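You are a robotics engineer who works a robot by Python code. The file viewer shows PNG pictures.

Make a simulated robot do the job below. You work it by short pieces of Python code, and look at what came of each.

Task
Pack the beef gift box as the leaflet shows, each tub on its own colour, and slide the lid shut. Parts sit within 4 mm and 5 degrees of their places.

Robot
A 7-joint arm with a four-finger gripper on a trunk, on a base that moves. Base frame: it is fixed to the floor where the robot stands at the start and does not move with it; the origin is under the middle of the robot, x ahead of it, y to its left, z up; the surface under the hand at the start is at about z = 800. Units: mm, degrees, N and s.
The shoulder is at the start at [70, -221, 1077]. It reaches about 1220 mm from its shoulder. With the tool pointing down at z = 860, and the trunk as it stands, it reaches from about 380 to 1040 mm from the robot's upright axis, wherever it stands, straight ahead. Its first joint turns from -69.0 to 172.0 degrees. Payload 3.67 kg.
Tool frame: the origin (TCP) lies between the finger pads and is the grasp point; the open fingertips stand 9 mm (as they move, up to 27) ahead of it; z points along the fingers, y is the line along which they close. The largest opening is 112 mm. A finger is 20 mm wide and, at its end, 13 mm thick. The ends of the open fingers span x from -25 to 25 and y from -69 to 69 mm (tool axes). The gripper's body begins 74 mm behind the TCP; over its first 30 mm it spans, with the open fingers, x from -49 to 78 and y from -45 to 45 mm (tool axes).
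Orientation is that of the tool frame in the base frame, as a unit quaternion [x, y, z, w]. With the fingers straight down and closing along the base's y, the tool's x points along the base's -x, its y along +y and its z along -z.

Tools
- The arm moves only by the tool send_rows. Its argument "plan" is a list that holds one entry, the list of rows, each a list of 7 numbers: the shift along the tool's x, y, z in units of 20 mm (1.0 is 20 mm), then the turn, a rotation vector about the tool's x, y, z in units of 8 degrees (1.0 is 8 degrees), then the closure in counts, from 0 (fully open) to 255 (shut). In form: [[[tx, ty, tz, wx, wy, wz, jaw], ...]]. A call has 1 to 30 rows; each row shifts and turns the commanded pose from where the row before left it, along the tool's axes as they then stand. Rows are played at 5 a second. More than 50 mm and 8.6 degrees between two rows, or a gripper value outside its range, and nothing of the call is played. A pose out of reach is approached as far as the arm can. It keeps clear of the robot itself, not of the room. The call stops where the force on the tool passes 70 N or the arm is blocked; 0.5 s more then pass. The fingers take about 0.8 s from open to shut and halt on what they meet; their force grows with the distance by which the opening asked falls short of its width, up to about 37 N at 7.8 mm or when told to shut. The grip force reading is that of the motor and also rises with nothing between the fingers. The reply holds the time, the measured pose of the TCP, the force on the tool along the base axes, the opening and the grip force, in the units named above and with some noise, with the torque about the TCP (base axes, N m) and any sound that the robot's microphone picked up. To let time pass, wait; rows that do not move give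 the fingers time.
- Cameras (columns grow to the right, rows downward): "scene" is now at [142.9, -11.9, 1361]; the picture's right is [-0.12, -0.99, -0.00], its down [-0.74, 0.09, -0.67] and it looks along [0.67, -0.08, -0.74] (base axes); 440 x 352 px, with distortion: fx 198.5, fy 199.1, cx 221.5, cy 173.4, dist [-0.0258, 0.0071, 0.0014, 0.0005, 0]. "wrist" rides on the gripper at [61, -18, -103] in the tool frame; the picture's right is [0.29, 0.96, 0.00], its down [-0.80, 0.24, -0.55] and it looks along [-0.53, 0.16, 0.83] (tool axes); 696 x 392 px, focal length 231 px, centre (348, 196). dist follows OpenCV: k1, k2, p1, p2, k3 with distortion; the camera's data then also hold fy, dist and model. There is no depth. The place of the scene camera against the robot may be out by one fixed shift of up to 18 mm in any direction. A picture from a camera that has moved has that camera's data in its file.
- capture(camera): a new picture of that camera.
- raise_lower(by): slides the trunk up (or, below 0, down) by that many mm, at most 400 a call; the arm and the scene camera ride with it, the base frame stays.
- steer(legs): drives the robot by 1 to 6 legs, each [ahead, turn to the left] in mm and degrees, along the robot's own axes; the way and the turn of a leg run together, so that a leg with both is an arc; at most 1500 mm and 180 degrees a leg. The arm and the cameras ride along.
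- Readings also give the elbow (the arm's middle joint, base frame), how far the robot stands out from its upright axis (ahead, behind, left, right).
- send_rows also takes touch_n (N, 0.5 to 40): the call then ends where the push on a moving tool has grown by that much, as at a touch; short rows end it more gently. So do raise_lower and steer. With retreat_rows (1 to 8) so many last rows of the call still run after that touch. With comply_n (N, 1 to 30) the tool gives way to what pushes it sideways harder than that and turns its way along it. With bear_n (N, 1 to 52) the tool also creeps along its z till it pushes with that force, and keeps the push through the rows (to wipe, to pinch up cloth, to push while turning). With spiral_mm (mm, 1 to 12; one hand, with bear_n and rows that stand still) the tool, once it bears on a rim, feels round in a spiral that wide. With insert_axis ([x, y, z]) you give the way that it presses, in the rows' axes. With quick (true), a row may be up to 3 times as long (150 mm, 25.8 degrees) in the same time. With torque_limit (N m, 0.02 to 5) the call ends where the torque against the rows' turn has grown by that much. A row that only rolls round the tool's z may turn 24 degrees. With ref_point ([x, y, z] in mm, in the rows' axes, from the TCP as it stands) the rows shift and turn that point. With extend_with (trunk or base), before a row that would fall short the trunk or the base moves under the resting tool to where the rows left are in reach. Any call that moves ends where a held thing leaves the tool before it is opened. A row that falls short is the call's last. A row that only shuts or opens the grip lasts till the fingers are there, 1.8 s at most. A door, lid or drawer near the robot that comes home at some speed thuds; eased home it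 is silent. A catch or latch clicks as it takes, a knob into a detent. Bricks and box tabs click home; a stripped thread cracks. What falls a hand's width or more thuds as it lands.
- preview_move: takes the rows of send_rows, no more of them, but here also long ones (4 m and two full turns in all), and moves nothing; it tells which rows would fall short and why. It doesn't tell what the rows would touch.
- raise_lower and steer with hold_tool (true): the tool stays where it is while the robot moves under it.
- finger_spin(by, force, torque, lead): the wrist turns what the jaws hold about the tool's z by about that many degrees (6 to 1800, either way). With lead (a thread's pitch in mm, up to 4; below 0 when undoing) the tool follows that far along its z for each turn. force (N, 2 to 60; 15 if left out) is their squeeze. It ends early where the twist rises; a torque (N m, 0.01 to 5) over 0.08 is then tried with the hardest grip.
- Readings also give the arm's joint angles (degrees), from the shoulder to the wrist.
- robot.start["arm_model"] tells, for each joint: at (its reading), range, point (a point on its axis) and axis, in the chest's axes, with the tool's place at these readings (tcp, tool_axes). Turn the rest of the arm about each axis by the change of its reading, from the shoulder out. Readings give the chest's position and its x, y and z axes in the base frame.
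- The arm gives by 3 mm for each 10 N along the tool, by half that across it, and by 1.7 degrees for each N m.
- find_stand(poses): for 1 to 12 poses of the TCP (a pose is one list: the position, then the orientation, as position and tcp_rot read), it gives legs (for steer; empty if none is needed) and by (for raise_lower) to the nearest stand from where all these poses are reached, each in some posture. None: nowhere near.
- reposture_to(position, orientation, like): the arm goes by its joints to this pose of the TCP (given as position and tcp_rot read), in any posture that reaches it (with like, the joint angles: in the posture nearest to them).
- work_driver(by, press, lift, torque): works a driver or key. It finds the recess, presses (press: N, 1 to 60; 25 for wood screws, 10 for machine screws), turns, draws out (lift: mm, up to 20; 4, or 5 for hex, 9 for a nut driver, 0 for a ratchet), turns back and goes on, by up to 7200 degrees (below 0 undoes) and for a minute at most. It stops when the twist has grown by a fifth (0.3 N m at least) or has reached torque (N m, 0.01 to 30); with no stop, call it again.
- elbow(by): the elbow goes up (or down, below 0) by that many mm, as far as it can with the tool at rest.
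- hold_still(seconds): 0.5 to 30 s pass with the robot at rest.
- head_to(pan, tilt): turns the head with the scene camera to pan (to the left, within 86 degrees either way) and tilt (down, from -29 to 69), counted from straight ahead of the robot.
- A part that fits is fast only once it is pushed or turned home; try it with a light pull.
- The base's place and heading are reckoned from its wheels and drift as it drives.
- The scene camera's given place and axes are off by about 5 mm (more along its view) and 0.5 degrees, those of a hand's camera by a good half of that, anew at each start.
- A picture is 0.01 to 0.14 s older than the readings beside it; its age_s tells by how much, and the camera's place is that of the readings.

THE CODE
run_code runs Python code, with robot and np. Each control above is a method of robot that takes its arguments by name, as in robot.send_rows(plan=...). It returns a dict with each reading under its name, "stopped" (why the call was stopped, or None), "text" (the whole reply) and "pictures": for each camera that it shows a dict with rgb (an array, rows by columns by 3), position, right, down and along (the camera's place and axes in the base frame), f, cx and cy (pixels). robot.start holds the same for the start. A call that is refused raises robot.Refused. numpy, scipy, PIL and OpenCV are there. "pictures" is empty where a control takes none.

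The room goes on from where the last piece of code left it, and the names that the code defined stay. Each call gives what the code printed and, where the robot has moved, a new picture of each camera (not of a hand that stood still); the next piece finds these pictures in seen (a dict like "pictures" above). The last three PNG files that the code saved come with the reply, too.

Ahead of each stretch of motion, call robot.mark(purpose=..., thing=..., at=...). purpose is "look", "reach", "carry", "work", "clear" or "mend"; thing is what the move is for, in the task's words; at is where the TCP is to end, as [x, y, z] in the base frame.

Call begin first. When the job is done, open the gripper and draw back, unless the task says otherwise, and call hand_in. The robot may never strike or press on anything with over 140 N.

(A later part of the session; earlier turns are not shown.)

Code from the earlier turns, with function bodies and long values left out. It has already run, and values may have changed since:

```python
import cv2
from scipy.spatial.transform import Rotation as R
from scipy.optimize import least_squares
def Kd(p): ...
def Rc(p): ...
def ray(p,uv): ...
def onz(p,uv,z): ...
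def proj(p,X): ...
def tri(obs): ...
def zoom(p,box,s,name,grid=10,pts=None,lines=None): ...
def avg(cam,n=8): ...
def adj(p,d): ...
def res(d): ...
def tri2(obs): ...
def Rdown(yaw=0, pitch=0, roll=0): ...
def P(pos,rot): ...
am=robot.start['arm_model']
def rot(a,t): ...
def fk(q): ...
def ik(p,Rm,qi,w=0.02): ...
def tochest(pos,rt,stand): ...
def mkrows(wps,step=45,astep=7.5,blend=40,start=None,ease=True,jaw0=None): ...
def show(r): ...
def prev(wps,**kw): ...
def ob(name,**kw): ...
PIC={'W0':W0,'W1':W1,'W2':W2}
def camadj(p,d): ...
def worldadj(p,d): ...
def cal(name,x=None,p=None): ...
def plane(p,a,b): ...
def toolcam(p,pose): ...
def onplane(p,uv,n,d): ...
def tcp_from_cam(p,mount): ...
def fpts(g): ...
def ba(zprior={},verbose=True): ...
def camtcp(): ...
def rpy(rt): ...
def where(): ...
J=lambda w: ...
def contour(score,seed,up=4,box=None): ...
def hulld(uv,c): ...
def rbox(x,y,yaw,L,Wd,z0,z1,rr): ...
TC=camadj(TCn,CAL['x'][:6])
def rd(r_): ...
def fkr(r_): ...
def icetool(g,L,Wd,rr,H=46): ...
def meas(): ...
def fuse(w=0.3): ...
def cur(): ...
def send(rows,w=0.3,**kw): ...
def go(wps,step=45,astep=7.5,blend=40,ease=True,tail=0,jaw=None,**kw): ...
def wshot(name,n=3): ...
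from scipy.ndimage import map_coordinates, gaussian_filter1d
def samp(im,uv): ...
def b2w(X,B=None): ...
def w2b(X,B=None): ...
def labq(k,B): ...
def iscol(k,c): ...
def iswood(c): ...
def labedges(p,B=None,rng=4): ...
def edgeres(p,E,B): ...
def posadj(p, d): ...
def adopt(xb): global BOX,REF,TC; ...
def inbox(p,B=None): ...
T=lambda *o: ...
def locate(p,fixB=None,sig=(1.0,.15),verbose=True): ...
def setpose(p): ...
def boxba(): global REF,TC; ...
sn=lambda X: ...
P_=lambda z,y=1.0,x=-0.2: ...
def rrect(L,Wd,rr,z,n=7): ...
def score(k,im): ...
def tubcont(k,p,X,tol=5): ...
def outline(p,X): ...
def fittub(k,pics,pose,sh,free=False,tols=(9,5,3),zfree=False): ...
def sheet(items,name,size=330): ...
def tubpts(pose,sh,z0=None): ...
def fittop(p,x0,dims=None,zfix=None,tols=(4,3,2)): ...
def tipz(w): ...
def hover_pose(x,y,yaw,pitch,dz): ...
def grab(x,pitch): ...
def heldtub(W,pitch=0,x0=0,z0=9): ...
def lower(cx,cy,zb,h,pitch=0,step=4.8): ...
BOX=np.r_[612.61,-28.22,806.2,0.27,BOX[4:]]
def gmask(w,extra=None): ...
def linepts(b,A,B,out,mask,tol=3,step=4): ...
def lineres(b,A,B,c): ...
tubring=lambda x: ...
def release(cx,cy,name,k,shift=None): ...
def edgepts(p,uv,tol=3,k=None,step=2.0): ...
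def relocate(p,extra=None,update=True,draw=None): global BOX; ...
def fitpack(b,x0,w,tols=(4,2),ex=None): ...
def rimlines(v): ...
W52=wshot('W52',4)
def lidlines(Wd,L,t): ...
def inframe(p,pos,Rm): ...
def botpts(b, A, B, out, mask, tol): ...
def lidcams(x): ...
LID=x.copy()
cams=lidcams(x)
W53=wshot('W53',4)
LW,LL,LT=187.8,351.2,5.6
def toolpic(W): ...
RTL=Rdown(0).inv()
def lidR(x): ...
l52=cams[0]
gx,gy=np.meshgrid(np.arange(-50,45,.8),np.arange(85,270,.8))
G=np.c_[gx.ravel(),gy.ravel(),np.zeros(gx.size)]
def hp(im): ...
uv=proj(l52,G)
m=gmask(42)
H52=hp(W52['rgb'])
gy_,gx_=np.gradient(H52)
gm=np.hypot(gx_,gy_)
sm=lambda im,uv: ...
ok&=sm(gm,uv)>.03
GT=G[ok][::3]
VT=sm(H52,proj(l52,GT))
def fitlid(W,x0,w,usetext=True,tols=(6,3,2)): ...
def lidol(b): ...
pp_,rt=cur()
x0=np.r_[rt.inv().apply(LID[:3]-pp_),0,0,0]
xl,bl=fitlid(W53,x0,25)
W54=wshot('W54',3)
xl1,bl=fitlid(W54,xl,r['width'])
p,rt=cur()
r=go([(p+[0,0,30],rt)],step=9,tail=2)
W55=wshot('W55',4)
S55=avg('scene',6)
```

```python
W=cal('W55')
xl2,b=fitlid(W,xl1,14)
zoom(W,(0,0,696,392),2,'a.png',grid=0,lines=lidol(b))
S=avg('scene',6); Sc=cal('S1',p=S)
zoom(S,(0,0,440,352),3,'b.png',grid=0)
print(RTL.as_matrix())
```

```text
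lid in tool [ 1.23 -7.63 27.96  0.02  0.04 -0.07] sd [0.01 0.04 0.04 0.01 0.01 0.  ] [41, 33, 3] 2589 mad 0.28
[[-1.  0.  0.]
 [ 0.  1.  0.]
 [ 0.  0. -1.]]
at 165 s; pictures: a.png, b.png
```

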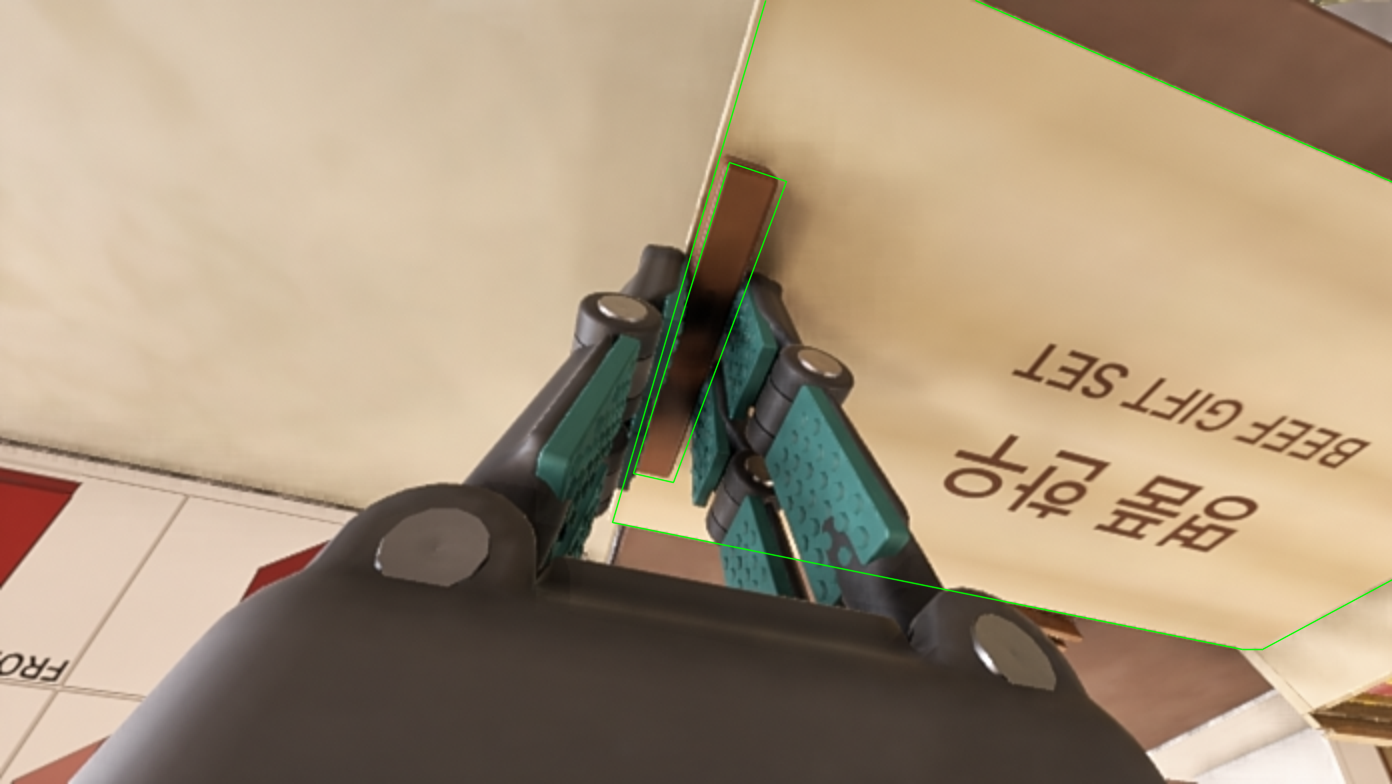

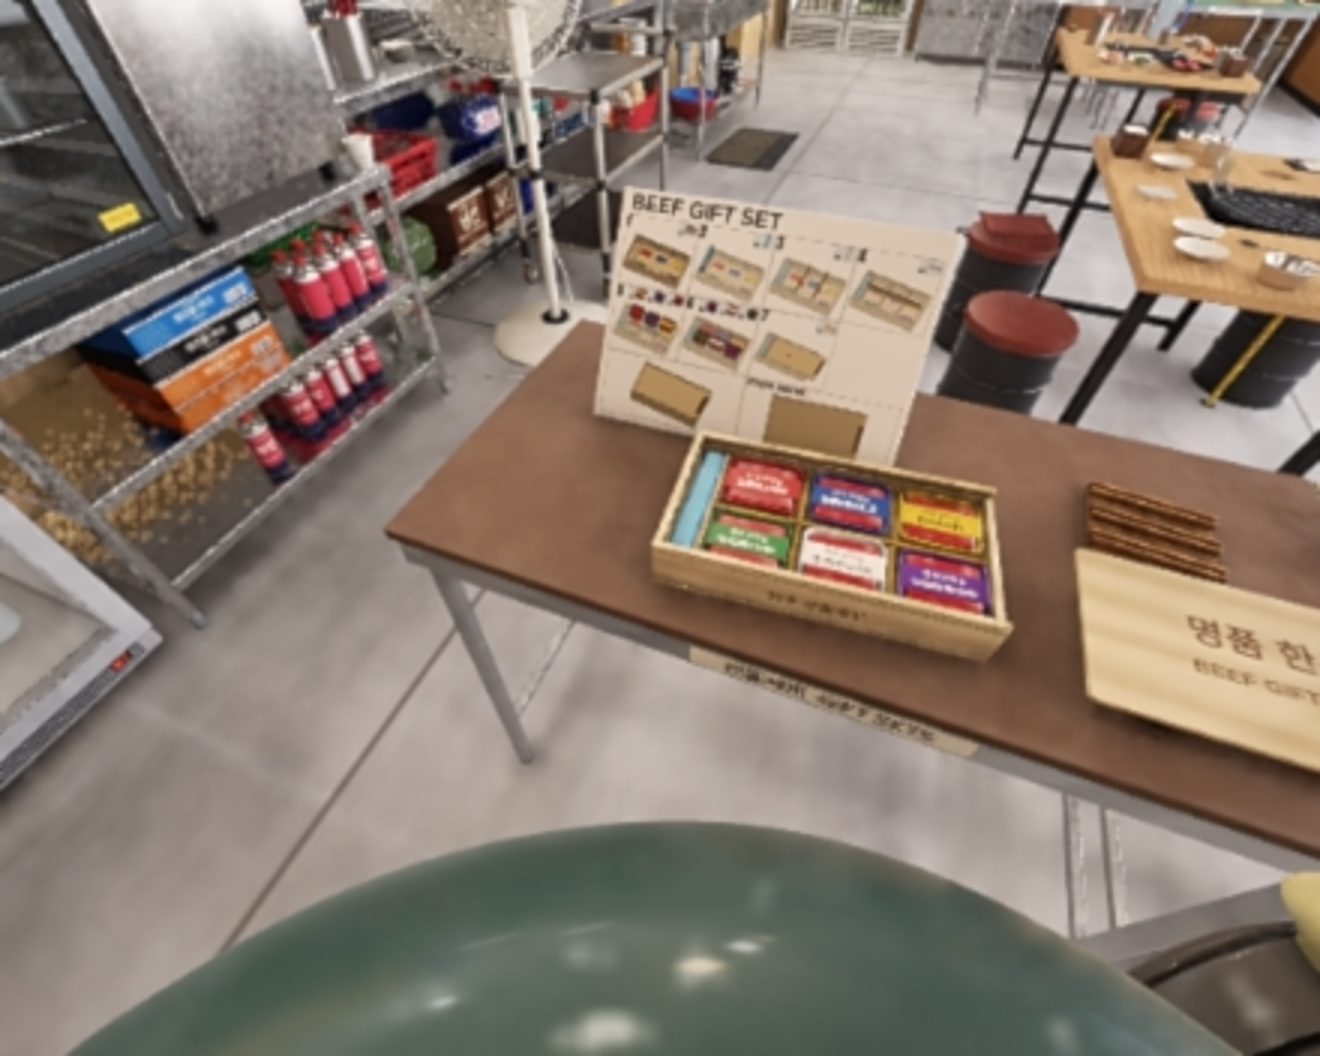

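```python
S=avg('scene',24)
zoom(S,(190,55,330,165),9,'a.png',grid=0)
print(list(PIC.keys()))
```

```text
['W0', 'W1', 'W2', 'W3', 'S0', 'S1', 'W4', 'W5', 'W6', 'W7', 'W8', 'W9', 'W10', 'W11', 'W12', 'W13', 'W14', 'W15', 'W16', 'W17', 'W18', 'W19', 'W20', 'W21', 'W22', 'W23', 'W24', 'W25', 'W26', 'W27', 'W28', 'W29', 'W30', 'W31', 'W32', 'W33', 'W34', 'W35', 'W36', 'W37', 'W38', 'W39', 'W40', 'W41', 'W42', 'W43', 'W44', 'W45', 'W46', 'W47', 'W48', 'W49', 'W50', 'W51', 'W52', 'W53', 'W54', 'W55']
at 165 s; pictures: a.png
```

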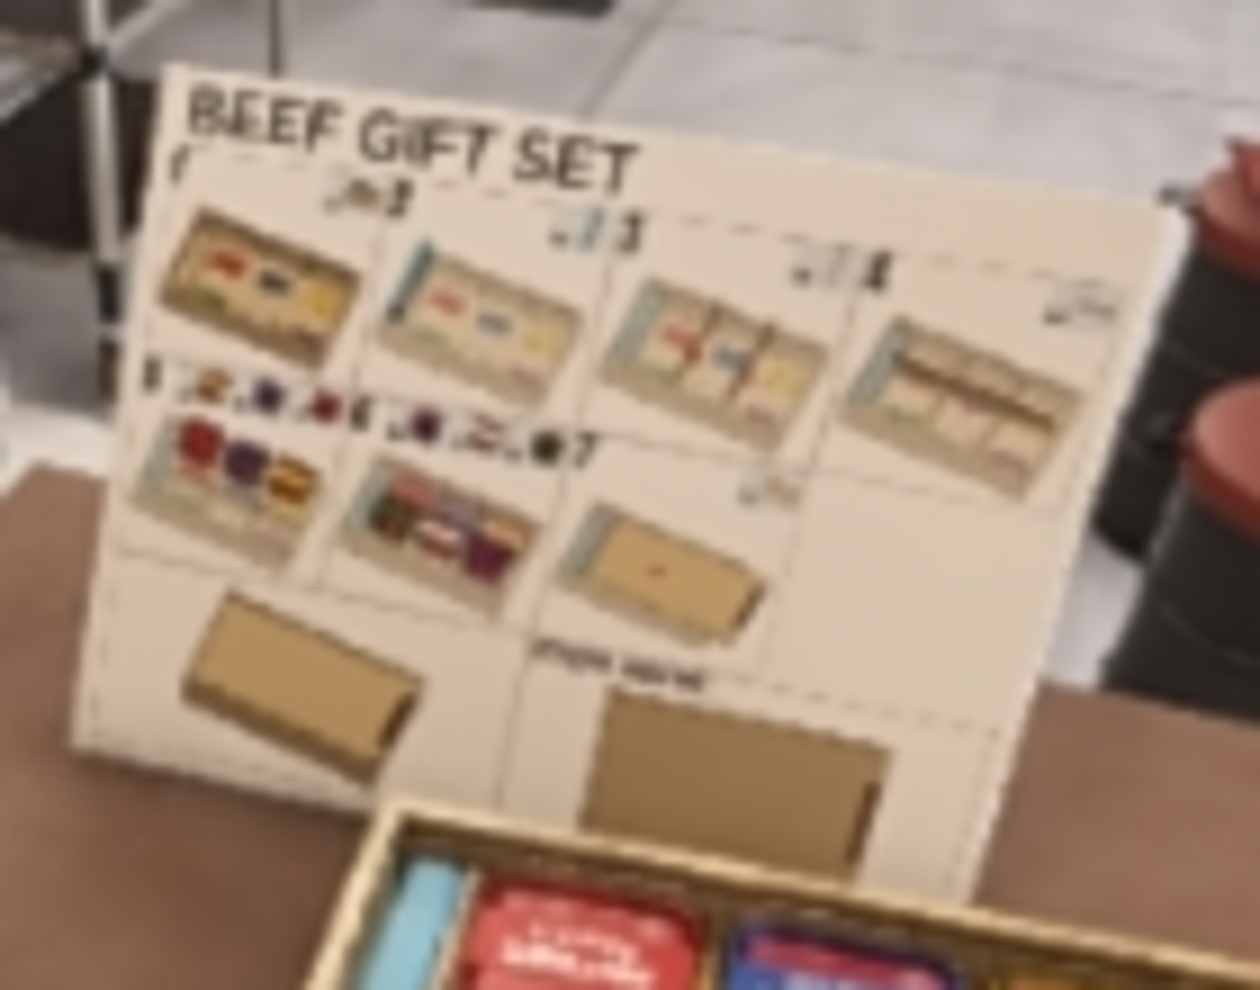

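```python
tg=b2w([1.2,-516,82.0]);print(tg)
robot.mark(purpose="carry",thing="lid",at=[float(v) for v in tg])
r=go([(tg,Rdown(BOX[3]+0.05,0,0))],step=22,tail=2,w=1.0)
W=wshot('W56',6);W=cal('W56')
xl3,b=fitlid(W,xl2,14)
zoom(W,(0,0,696,392),2,'a.png',grid=0,lines=lidol(b))
zoom(W,(560,250,696,392),8,'c.png',grid=0)
S=avg('scene',12); Sc=cal('S1',p=S)
zoom(S,(290,140,400,240),10,'b.png',grid=0)
```

```text
[ 615.48028453 -544.01795793  888.2       ]
t 166.9 pos [ 615.7 -543.4  890.4] rpy [-0.34 -0.11  0.23] F [-0.6, 0.5, -1.0] T [-0.21, 0.01, -0.01] w 13.9 ff 36.8 q [152.5, 22.0, -62.7, 116.4, 26.7, -34.6, -62.3] stop None
    ['mean force: [0.12, 0.06, -1.15]', "joints allow a turn about the tool's z of: [270.0, -140.0]"]
  est [ 615.8 -543.4  890.2] [-0.31 -0.13  0.29]  meas-dead [0.3 0.6 2. ] [-0.31 -0.14  0.04]
lid in tool [ 1.26 -7.57 28.02 -0.1   0.01 -0.08] sd [0.01 0.04 0.03 0.01 0.01 0.  ] [42, 28, 24] 2589 mad 0.29
at 167 s; pictures: scene, wrist, a.png, c.png, b.png
```

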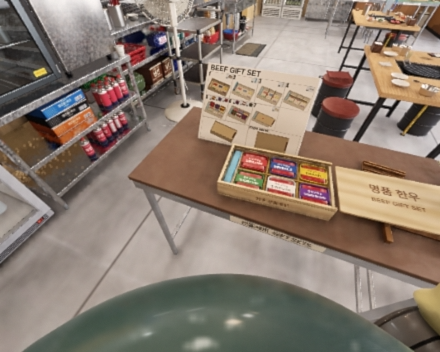

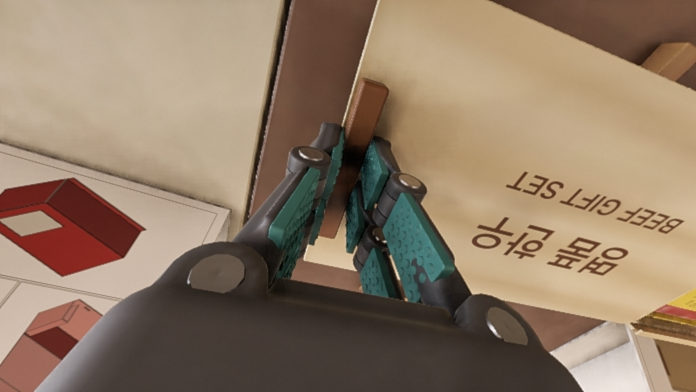

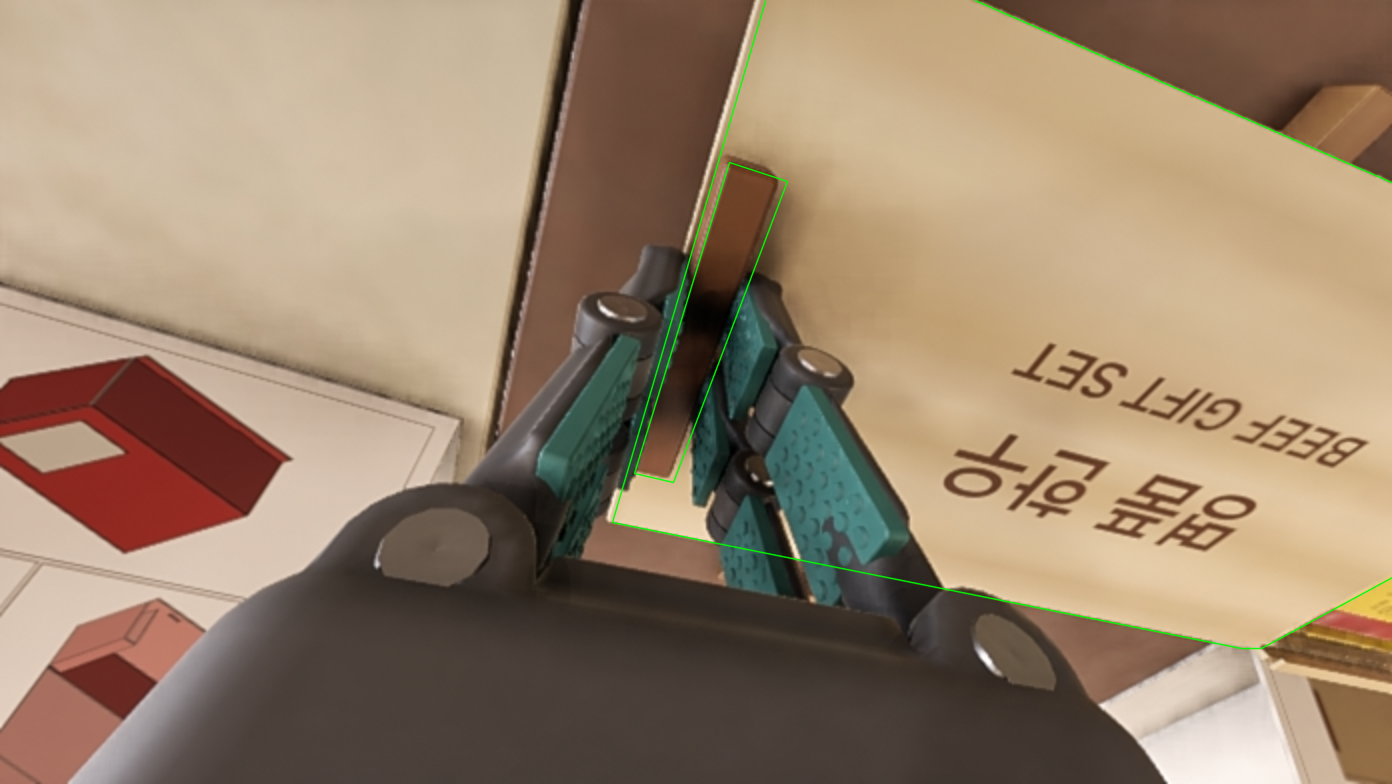

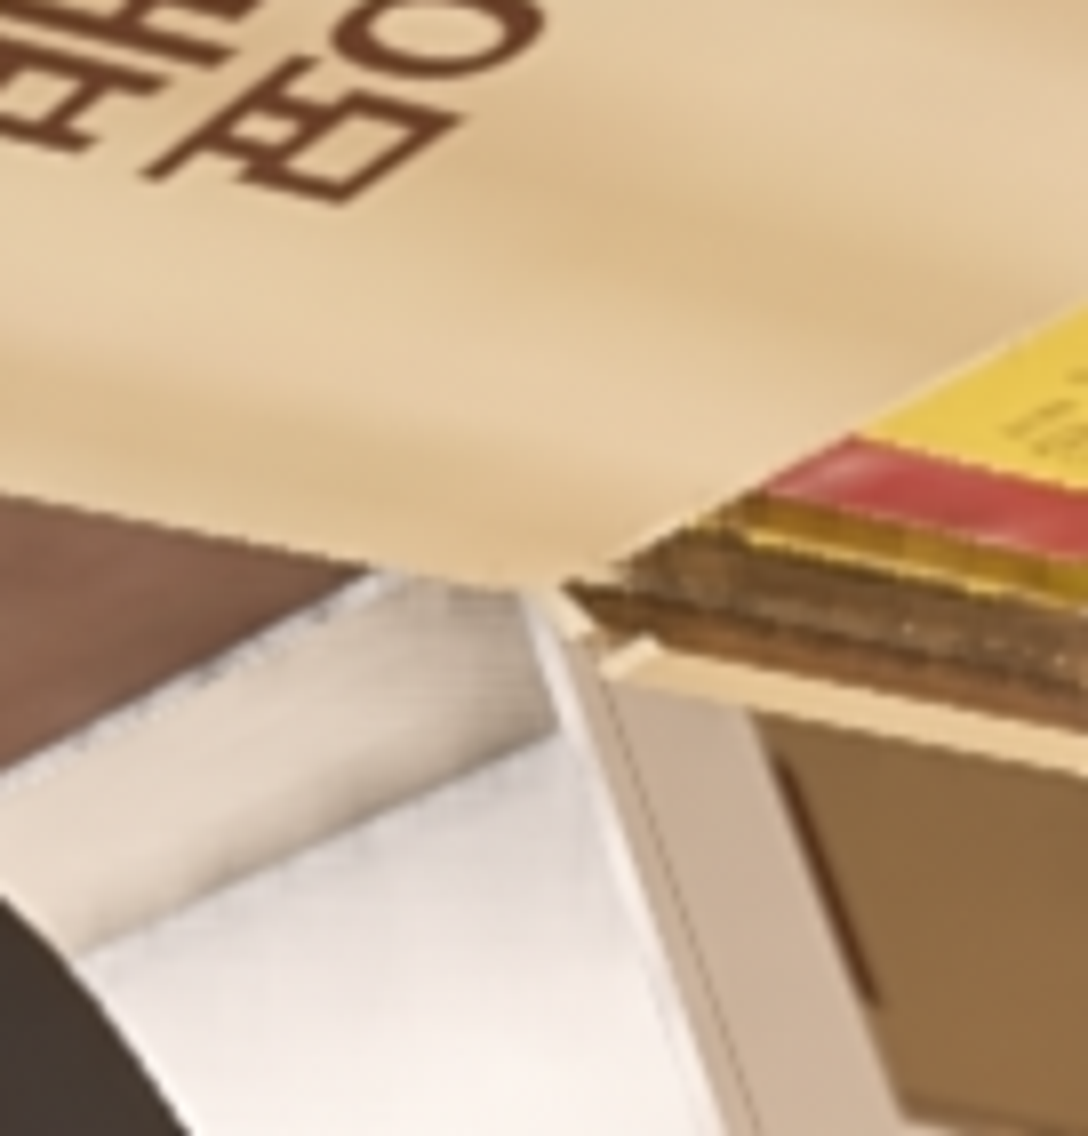

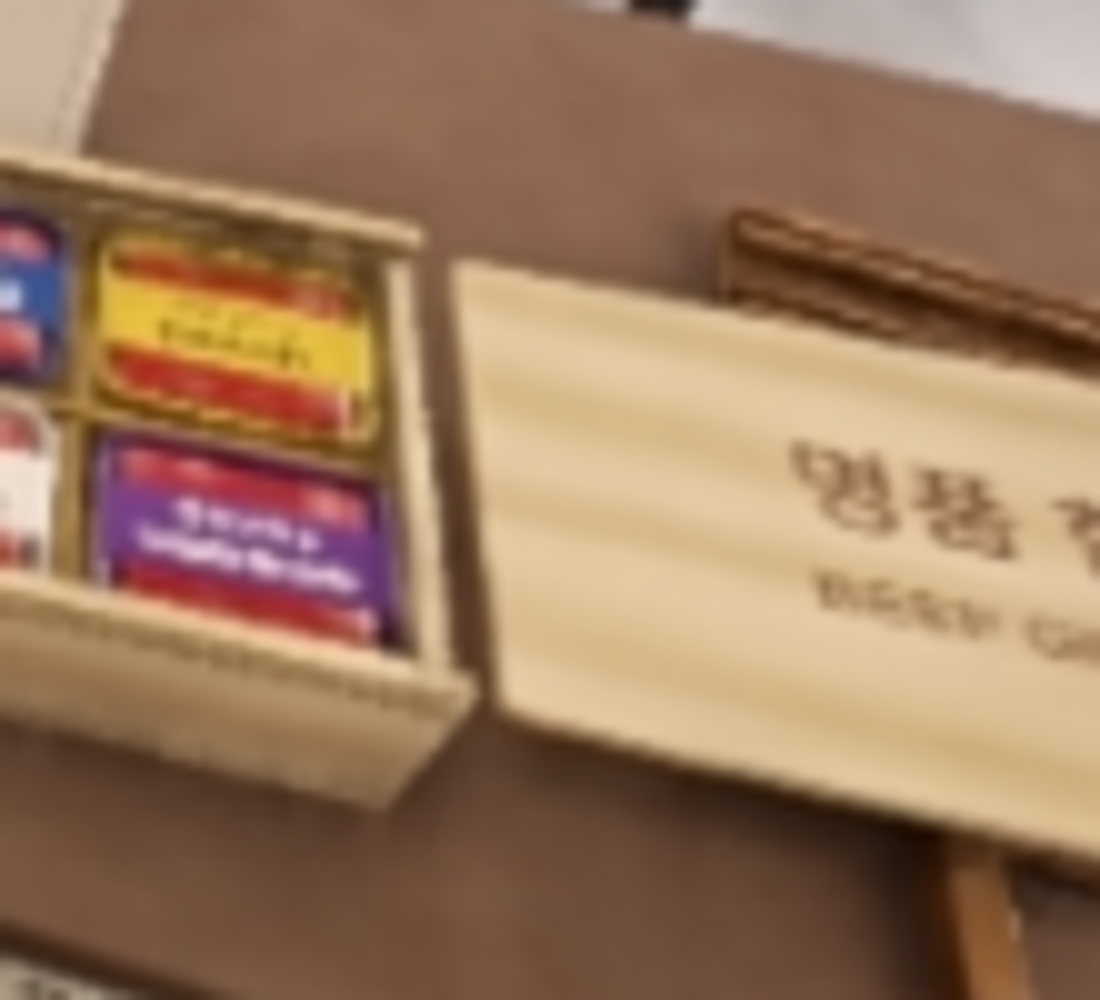

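```python
def lidw(pts,x,pose=None):
    p,rt=pose or cur()
    return p+rt.apply(x[:3]+lidR(x).apply(np.array(pts,float)))
h=LW/2
cs=[(h-3,LL,0),(-h+3,LL,0),(h,0,0),(-h,0,0)]
print('lid top corners in box',np.array([w2b(q) for q in lidw(cs,xl3)]).round(1))
def boxlines():
    L=[]
    for s in(1,-1):
        L.append([(s*98.5,197,58.5),(s*98.5,-160,58.5),(s*90.5,-160,58.5),(s*90.5,189,58.5)])
        L.append([(s*90.5,189,46),(s*90.5,-152,46)])
        L.append([(s*98.5,-160,58.5),(s*98.5,-160,-6)])
        L.append([(s*90.5,-160,57),(s*95,-160,57),(s*95,-160,46)])
    L.append([(95,-160,46),(-95,-160,46)]);L.append([(90.5,-152,46),(-90.5,-152,46)])
    return [np.array([b2w(q) for q in l]) for l in L]
lo=[(-h,0,0),(-h,LL-10,0),(-h+3,LL,0),(h-3,LL,0),(h,LL-10,0),(h,0,0),(-h,0,0)]
def dens(l,n=12):
    l=np.array(l,float);return np.concatenate([np.linspace(a,b,n) for a,b in zip(l[:-1],l[1:])])
W=wshot('W56',16);W=cal('W56')
bl=boxlines()
zoom(W,(600,290,696,360),14,'a.png',grid=10,lines=[proj(W,dens(l)) for l in [bl[0],bl[1],bl[2],bl[3],bl[8],bl[9]]]+[proj(W,lidw(dens(lo),xl3))])
zoom(W,(600,290,696,360),14,'c.png',grid=0)
zoom(Sc,(290,140,400,240),10,'b.png',grid=0,lines=[proj(Sc,dens(l)) for l in bl]+[proj(Sc,lidw(dens(lo),xl3))])
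```

```text
lid top corners in box [[  91.2 -171.9   53.6]
 [ -90.6 -171.9   53.2]
 [  94.2 -523.1   56.2]
 [ -93.6 -523.1   55.8]]
at 167 s; pictures: a.png, c.png, b.png
```

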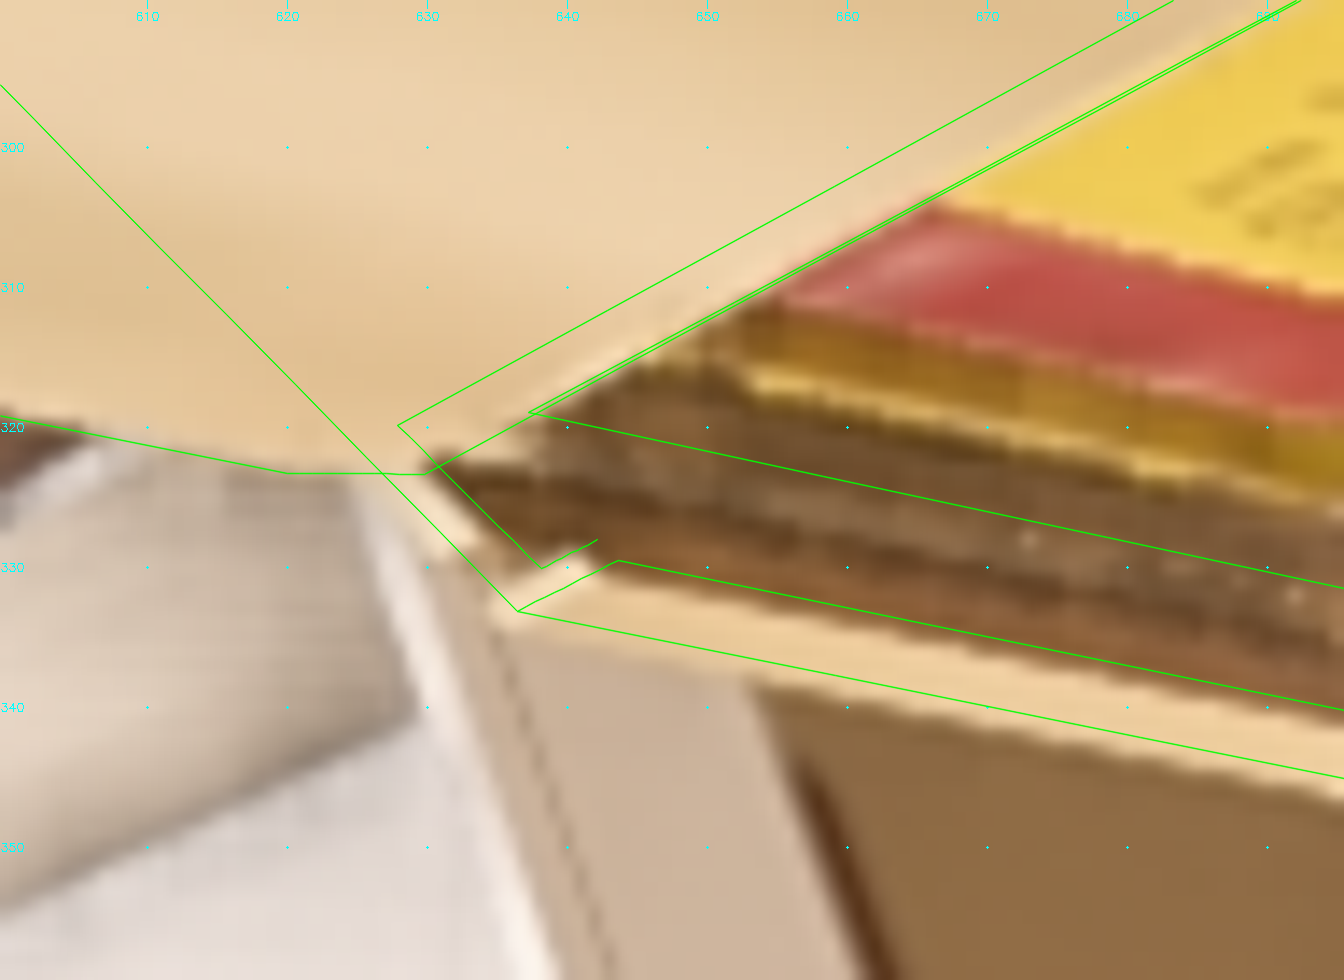

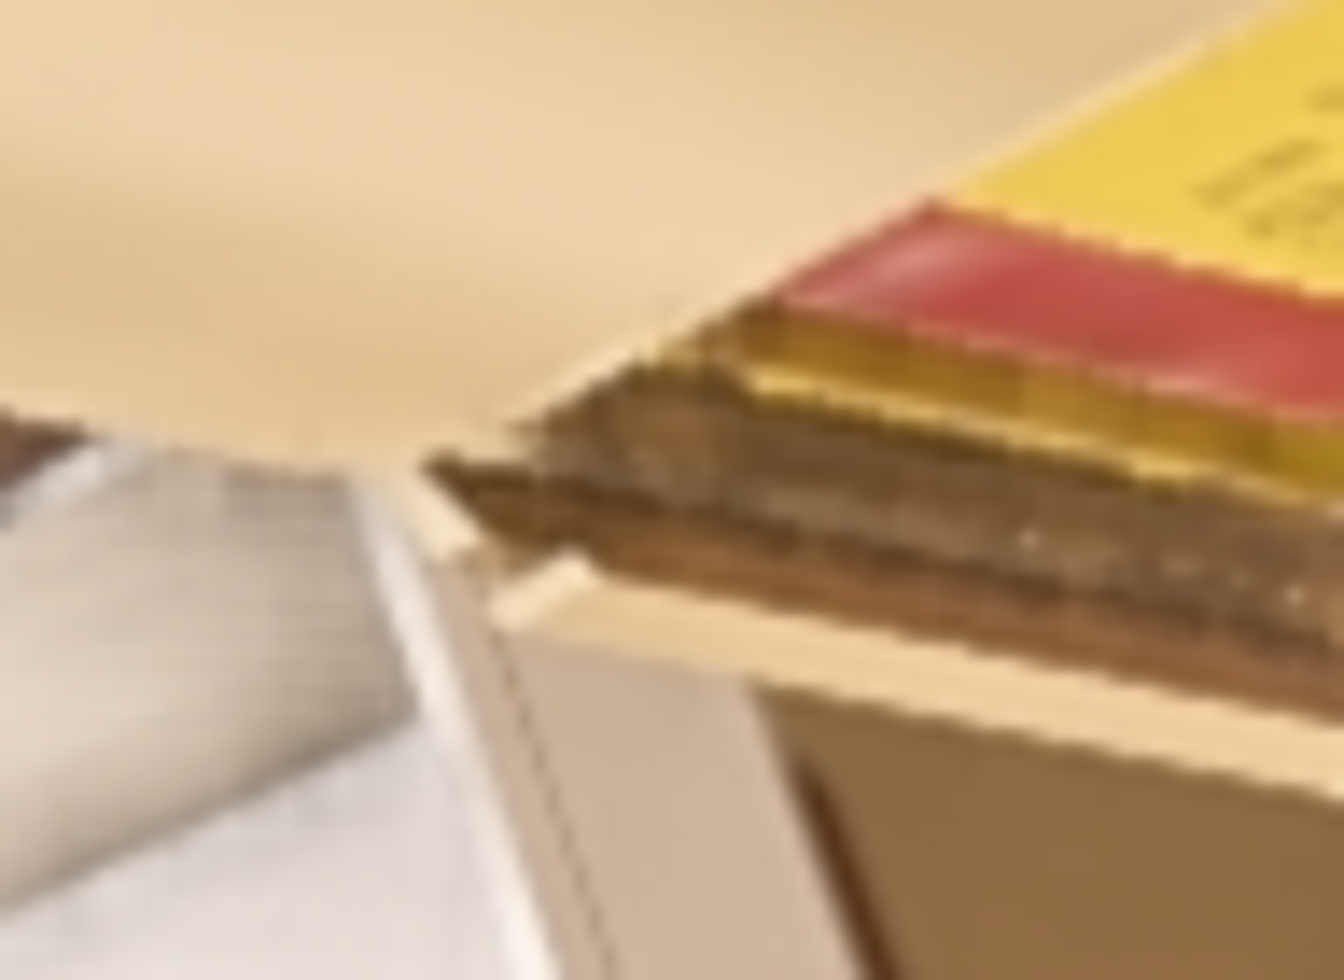

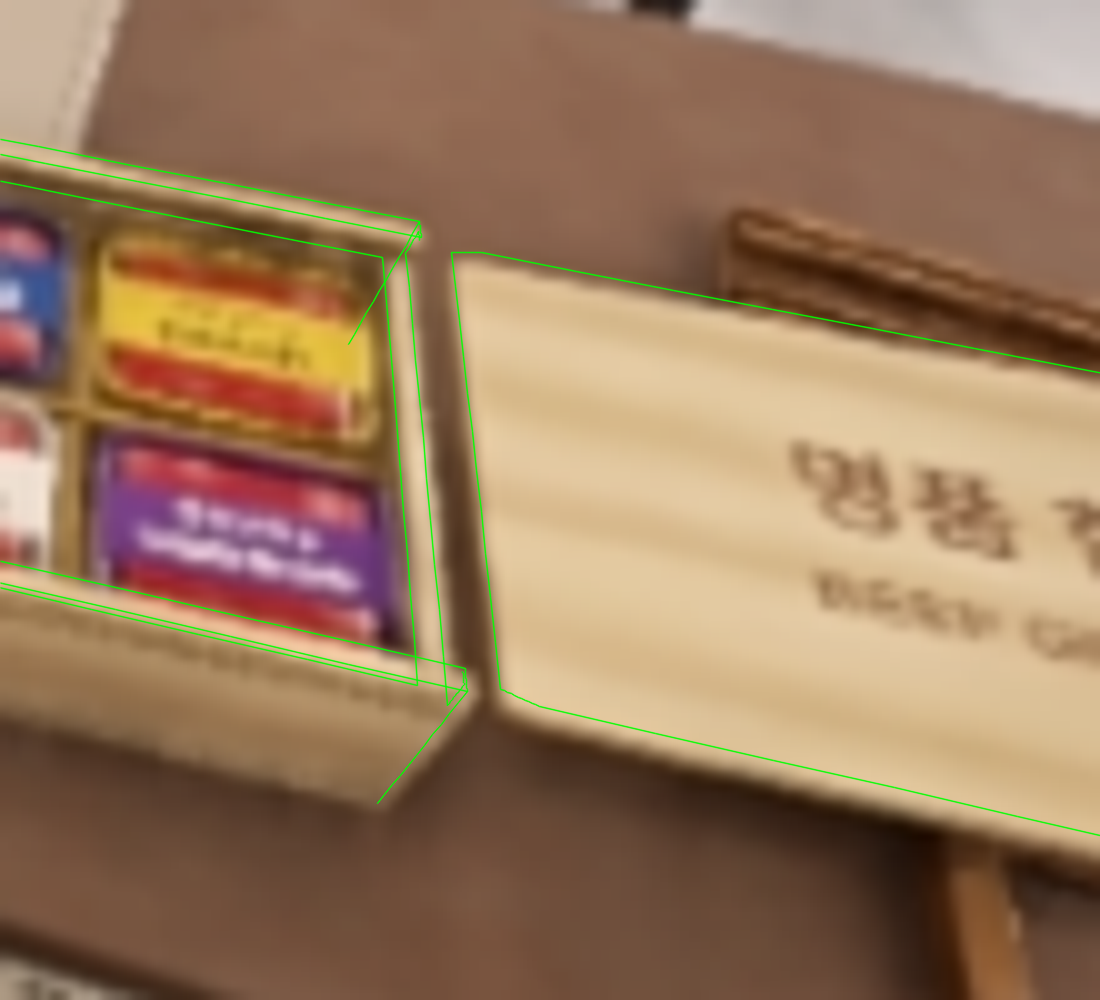

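```python
p0,r0=cur();pb=w2b(p0);print(pb)
robot.mark(purpose="work",thing="lid",at=[float(v) for v in b2w([pb[0]+1.3,-152,80.5])])
r=go([(b2w(pb+[1.3,7,1.0]),None),(b2w(pb+[1.3,45,0.6]),None)],step=5,blend=2,ease=False,tail=2,touch_n=3.0)
W=wshot('W57',12);W=cal('W57')
xl4,b=fitlid(W,xl3,14)
print('lid top corners in box',np.array([w2b(q) for q in lidw(cs,xl4)]).round(1))
zoom(W,(570,270,696,360),10,'a.png',grid=0,lines=[proj(W,dens(l)) for l in [bl[0],bl[1],bl[2],bl[3],bl[8],bl[9]]]+[proj(W,lidw(dens(lo),xl4))])
zoom(W,(570,270,696,360),10,'c.png',grid=0)
S=avg('scene',12); Sc=cal('S1',p=S)
zoom(Sc,(290,140,400,240),10,'b.png',grid=0)
```

```text
[   1.52913274 -515.38084094   83.97991149]
t 169.5 pos [ 615.7 -499.1  888.2] rpy [-0.23  0.    0.34] F [-0.1, -0.1, -0.9] T [-0.21, -0.03, 0.01] w 13.9 ff 36.5 q [152.2, 19.0, -59.5, 119.9, 27.8, -32.9, -60.1] stop None
    ['mean force: [-0.41, -0.14, -1.43]', "joints allow a turn about the tool's z of: [270.0, -150.0]"]
  est [ 616.9 -498.5  890.1] [-0.29 -0.12  0.29]  meas-dead [-0.3 -0.3 -2.3] [0.08 0.05 0.02]
lid in tool [ 1.2  -7.64 27.67 -0.23  0.   -0.06] sd [0.01 0.04 0.03 0.01 0.01 0.  ] [42, 25, 32] 2589 mad 0.29
lid top corners in box [[  92.3 -127.    53.3]
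 [ -89.5 -127.1   52.9]
 [  95.5 -478.2   56.4]
 [ -92.3 -478.3   56.1]]
at 170 s; pictures: scene, wrist, a.png, c.png, b.png
```

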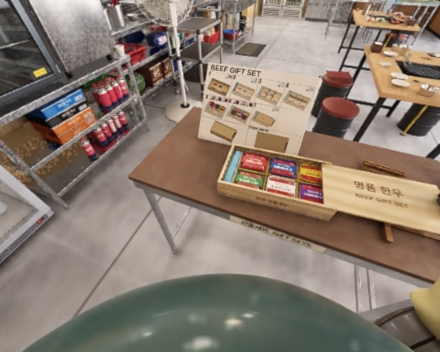

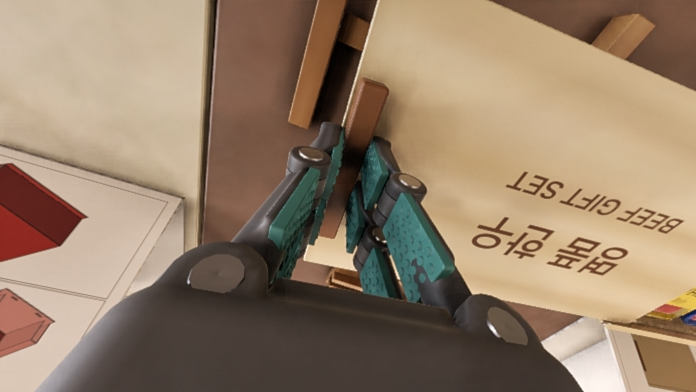

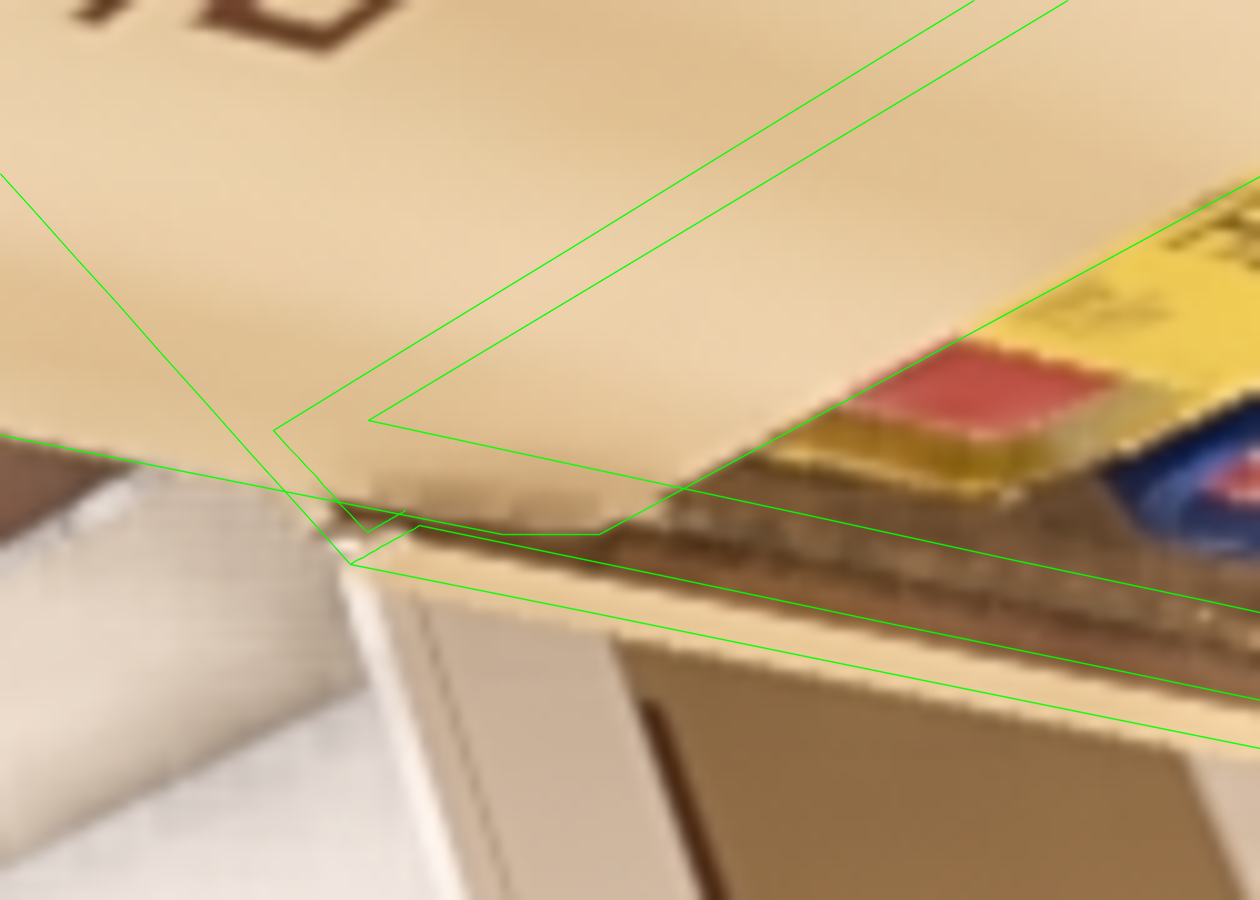

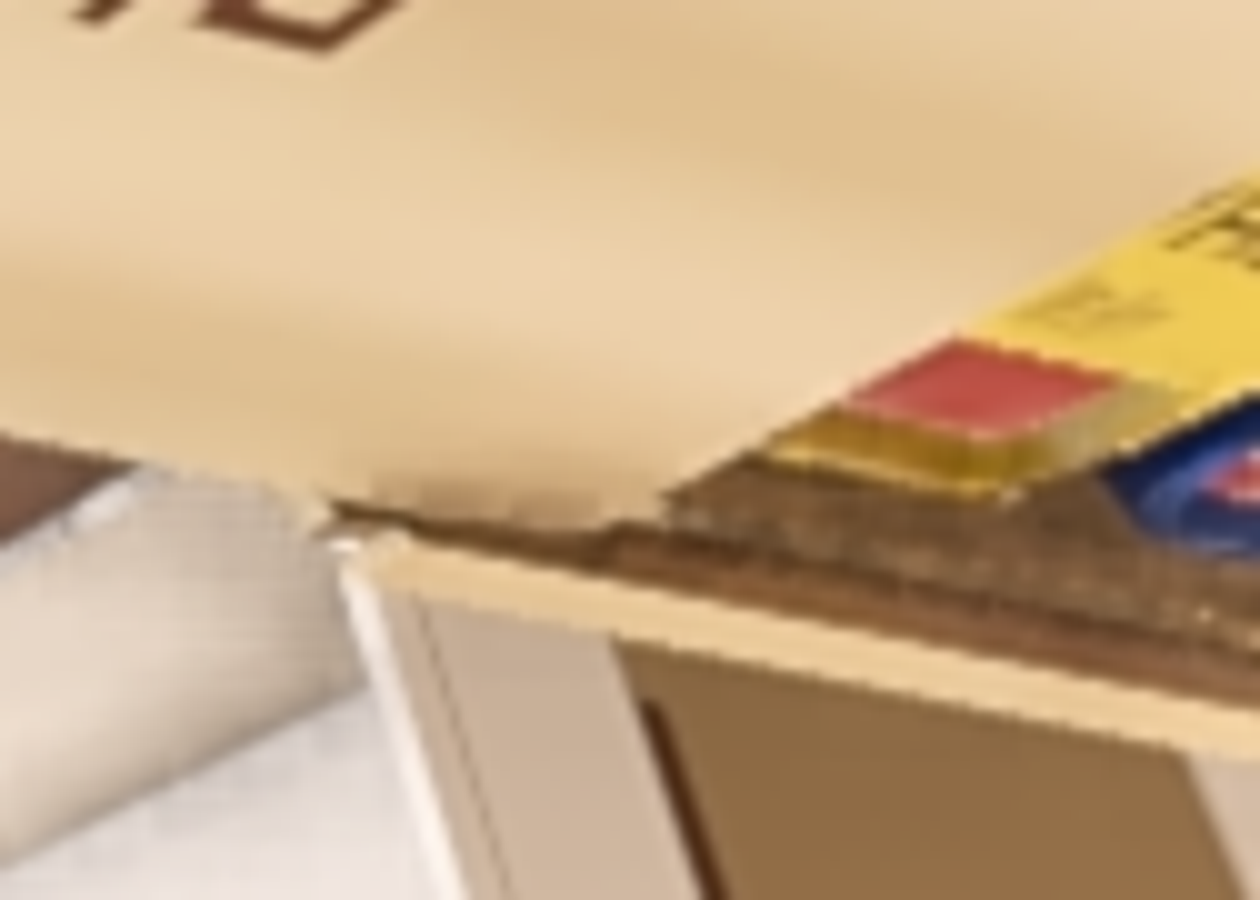

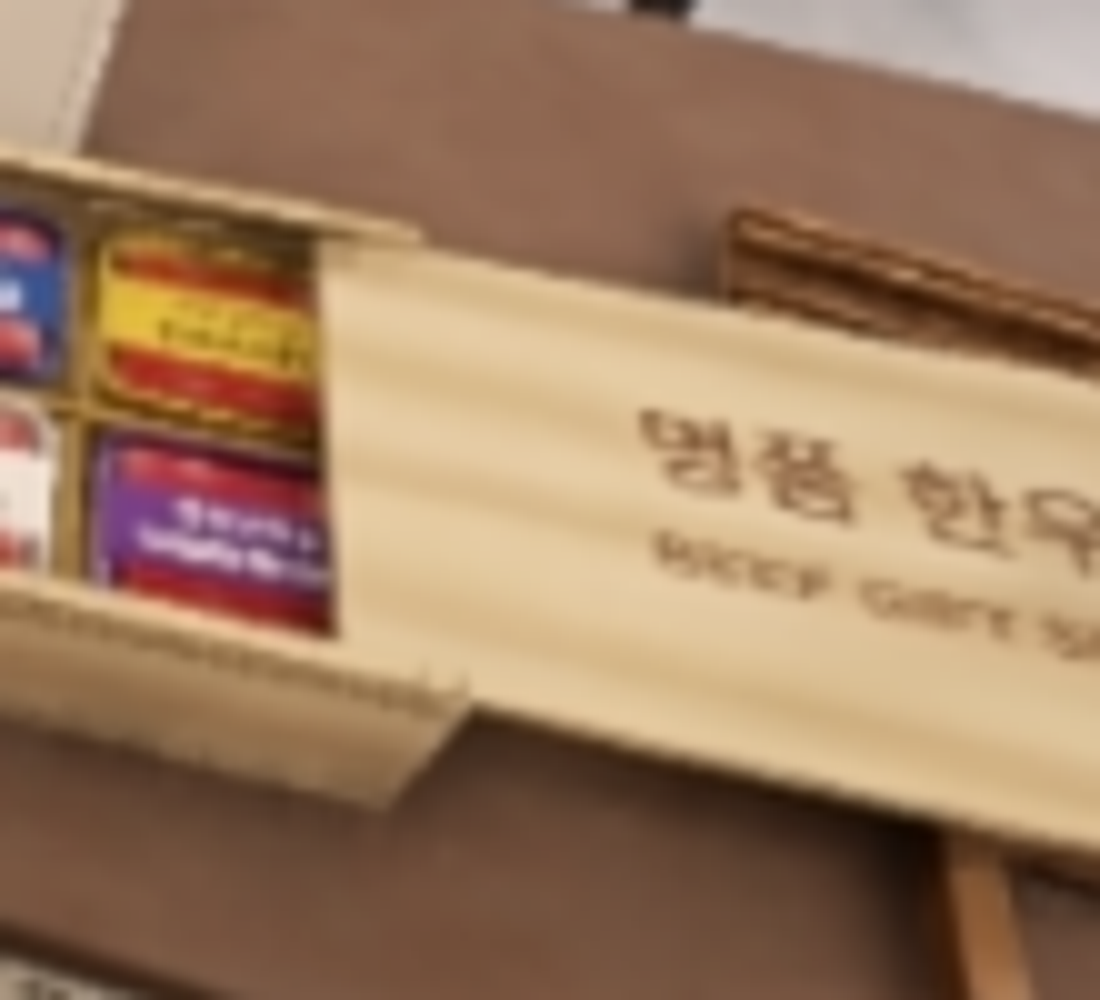

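```python
p0,r0=cur();pb=w2b(p0);print(pb)
r1=Rdown(0.25,-0.05,0.0)
print(rpy(r0),rpy(r1))
rt=R.from_rotvec(np.radians([0.35,0,0]))*r0
print(rpy(rt))
r=go([(b2w([pb[0],-370,81.6]),rt),(b2w([pb[0]-0.3,-178,81.2]),rt)],step=11,blend=10,ease=False,tail=2,touch_n=4.0)
W=wshot('W58',12);W=cal('W58')
print('lid top corners in box',np.array([w2b(q) for q in lidw(cs,xl4)]).round(1))
zoom(W,(0,0,696,392),2,'a.png',grid=0,lines=[proj(W,dens(l)) for l in [bl[0],bl[4]]]+[proj(W,lidw(dens(lo),xl4))])
S=avg('scene',12); Sc=cal('S1',p=S)
zoom(Sc,(205,125,365,235),8,'b.png',grid=0)
```

```text
[   2.73799647 -470.47165696   83.88203209]
[-0.29152148 -0.11924041  0.29410603] [ 0.   -0.05  0.25]
[ 0.05847469 -0.12103475  0.29337216]
t 181.2 pos [ 616.4 -229.4  887.4] rpy [0.23 0.11 0.23] F [0.5, -0.4, -2.7] T [0.09, 0.26, -0.09] w 13.9 ff 36.0 q [150.3, -1.6, -37.0, 133.3, 40.9, -29.4, -45.6] stop stopped in row 26: the force on the tool changed by as much as was asked; the commanded pose now lies on the row's line, as far along as the tool got
    ["joints allow a turn about the tool's z of: [90.0, -210.0]", "stopped in row 26: the force on the tool changed by as much as was asked; the commanded pose now lies on the row's line, as far along as the tool got"]
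  est [ 615.6 -228.8  887.3] [0.23 0.06 0.25]  meas-dead [  0.1 -22.8  -0.1] [ 0.17  0.19 -0.05]
lid top corners in box [[  92.2  142.8   53.3]
 [ -89.6  142.9   53.5]
 [  95.1 -208.4   53.3]
 [ -92.7 -208.3   53.5]]
at 181 s; pictures: scene, wrist, a.png, b.png
```

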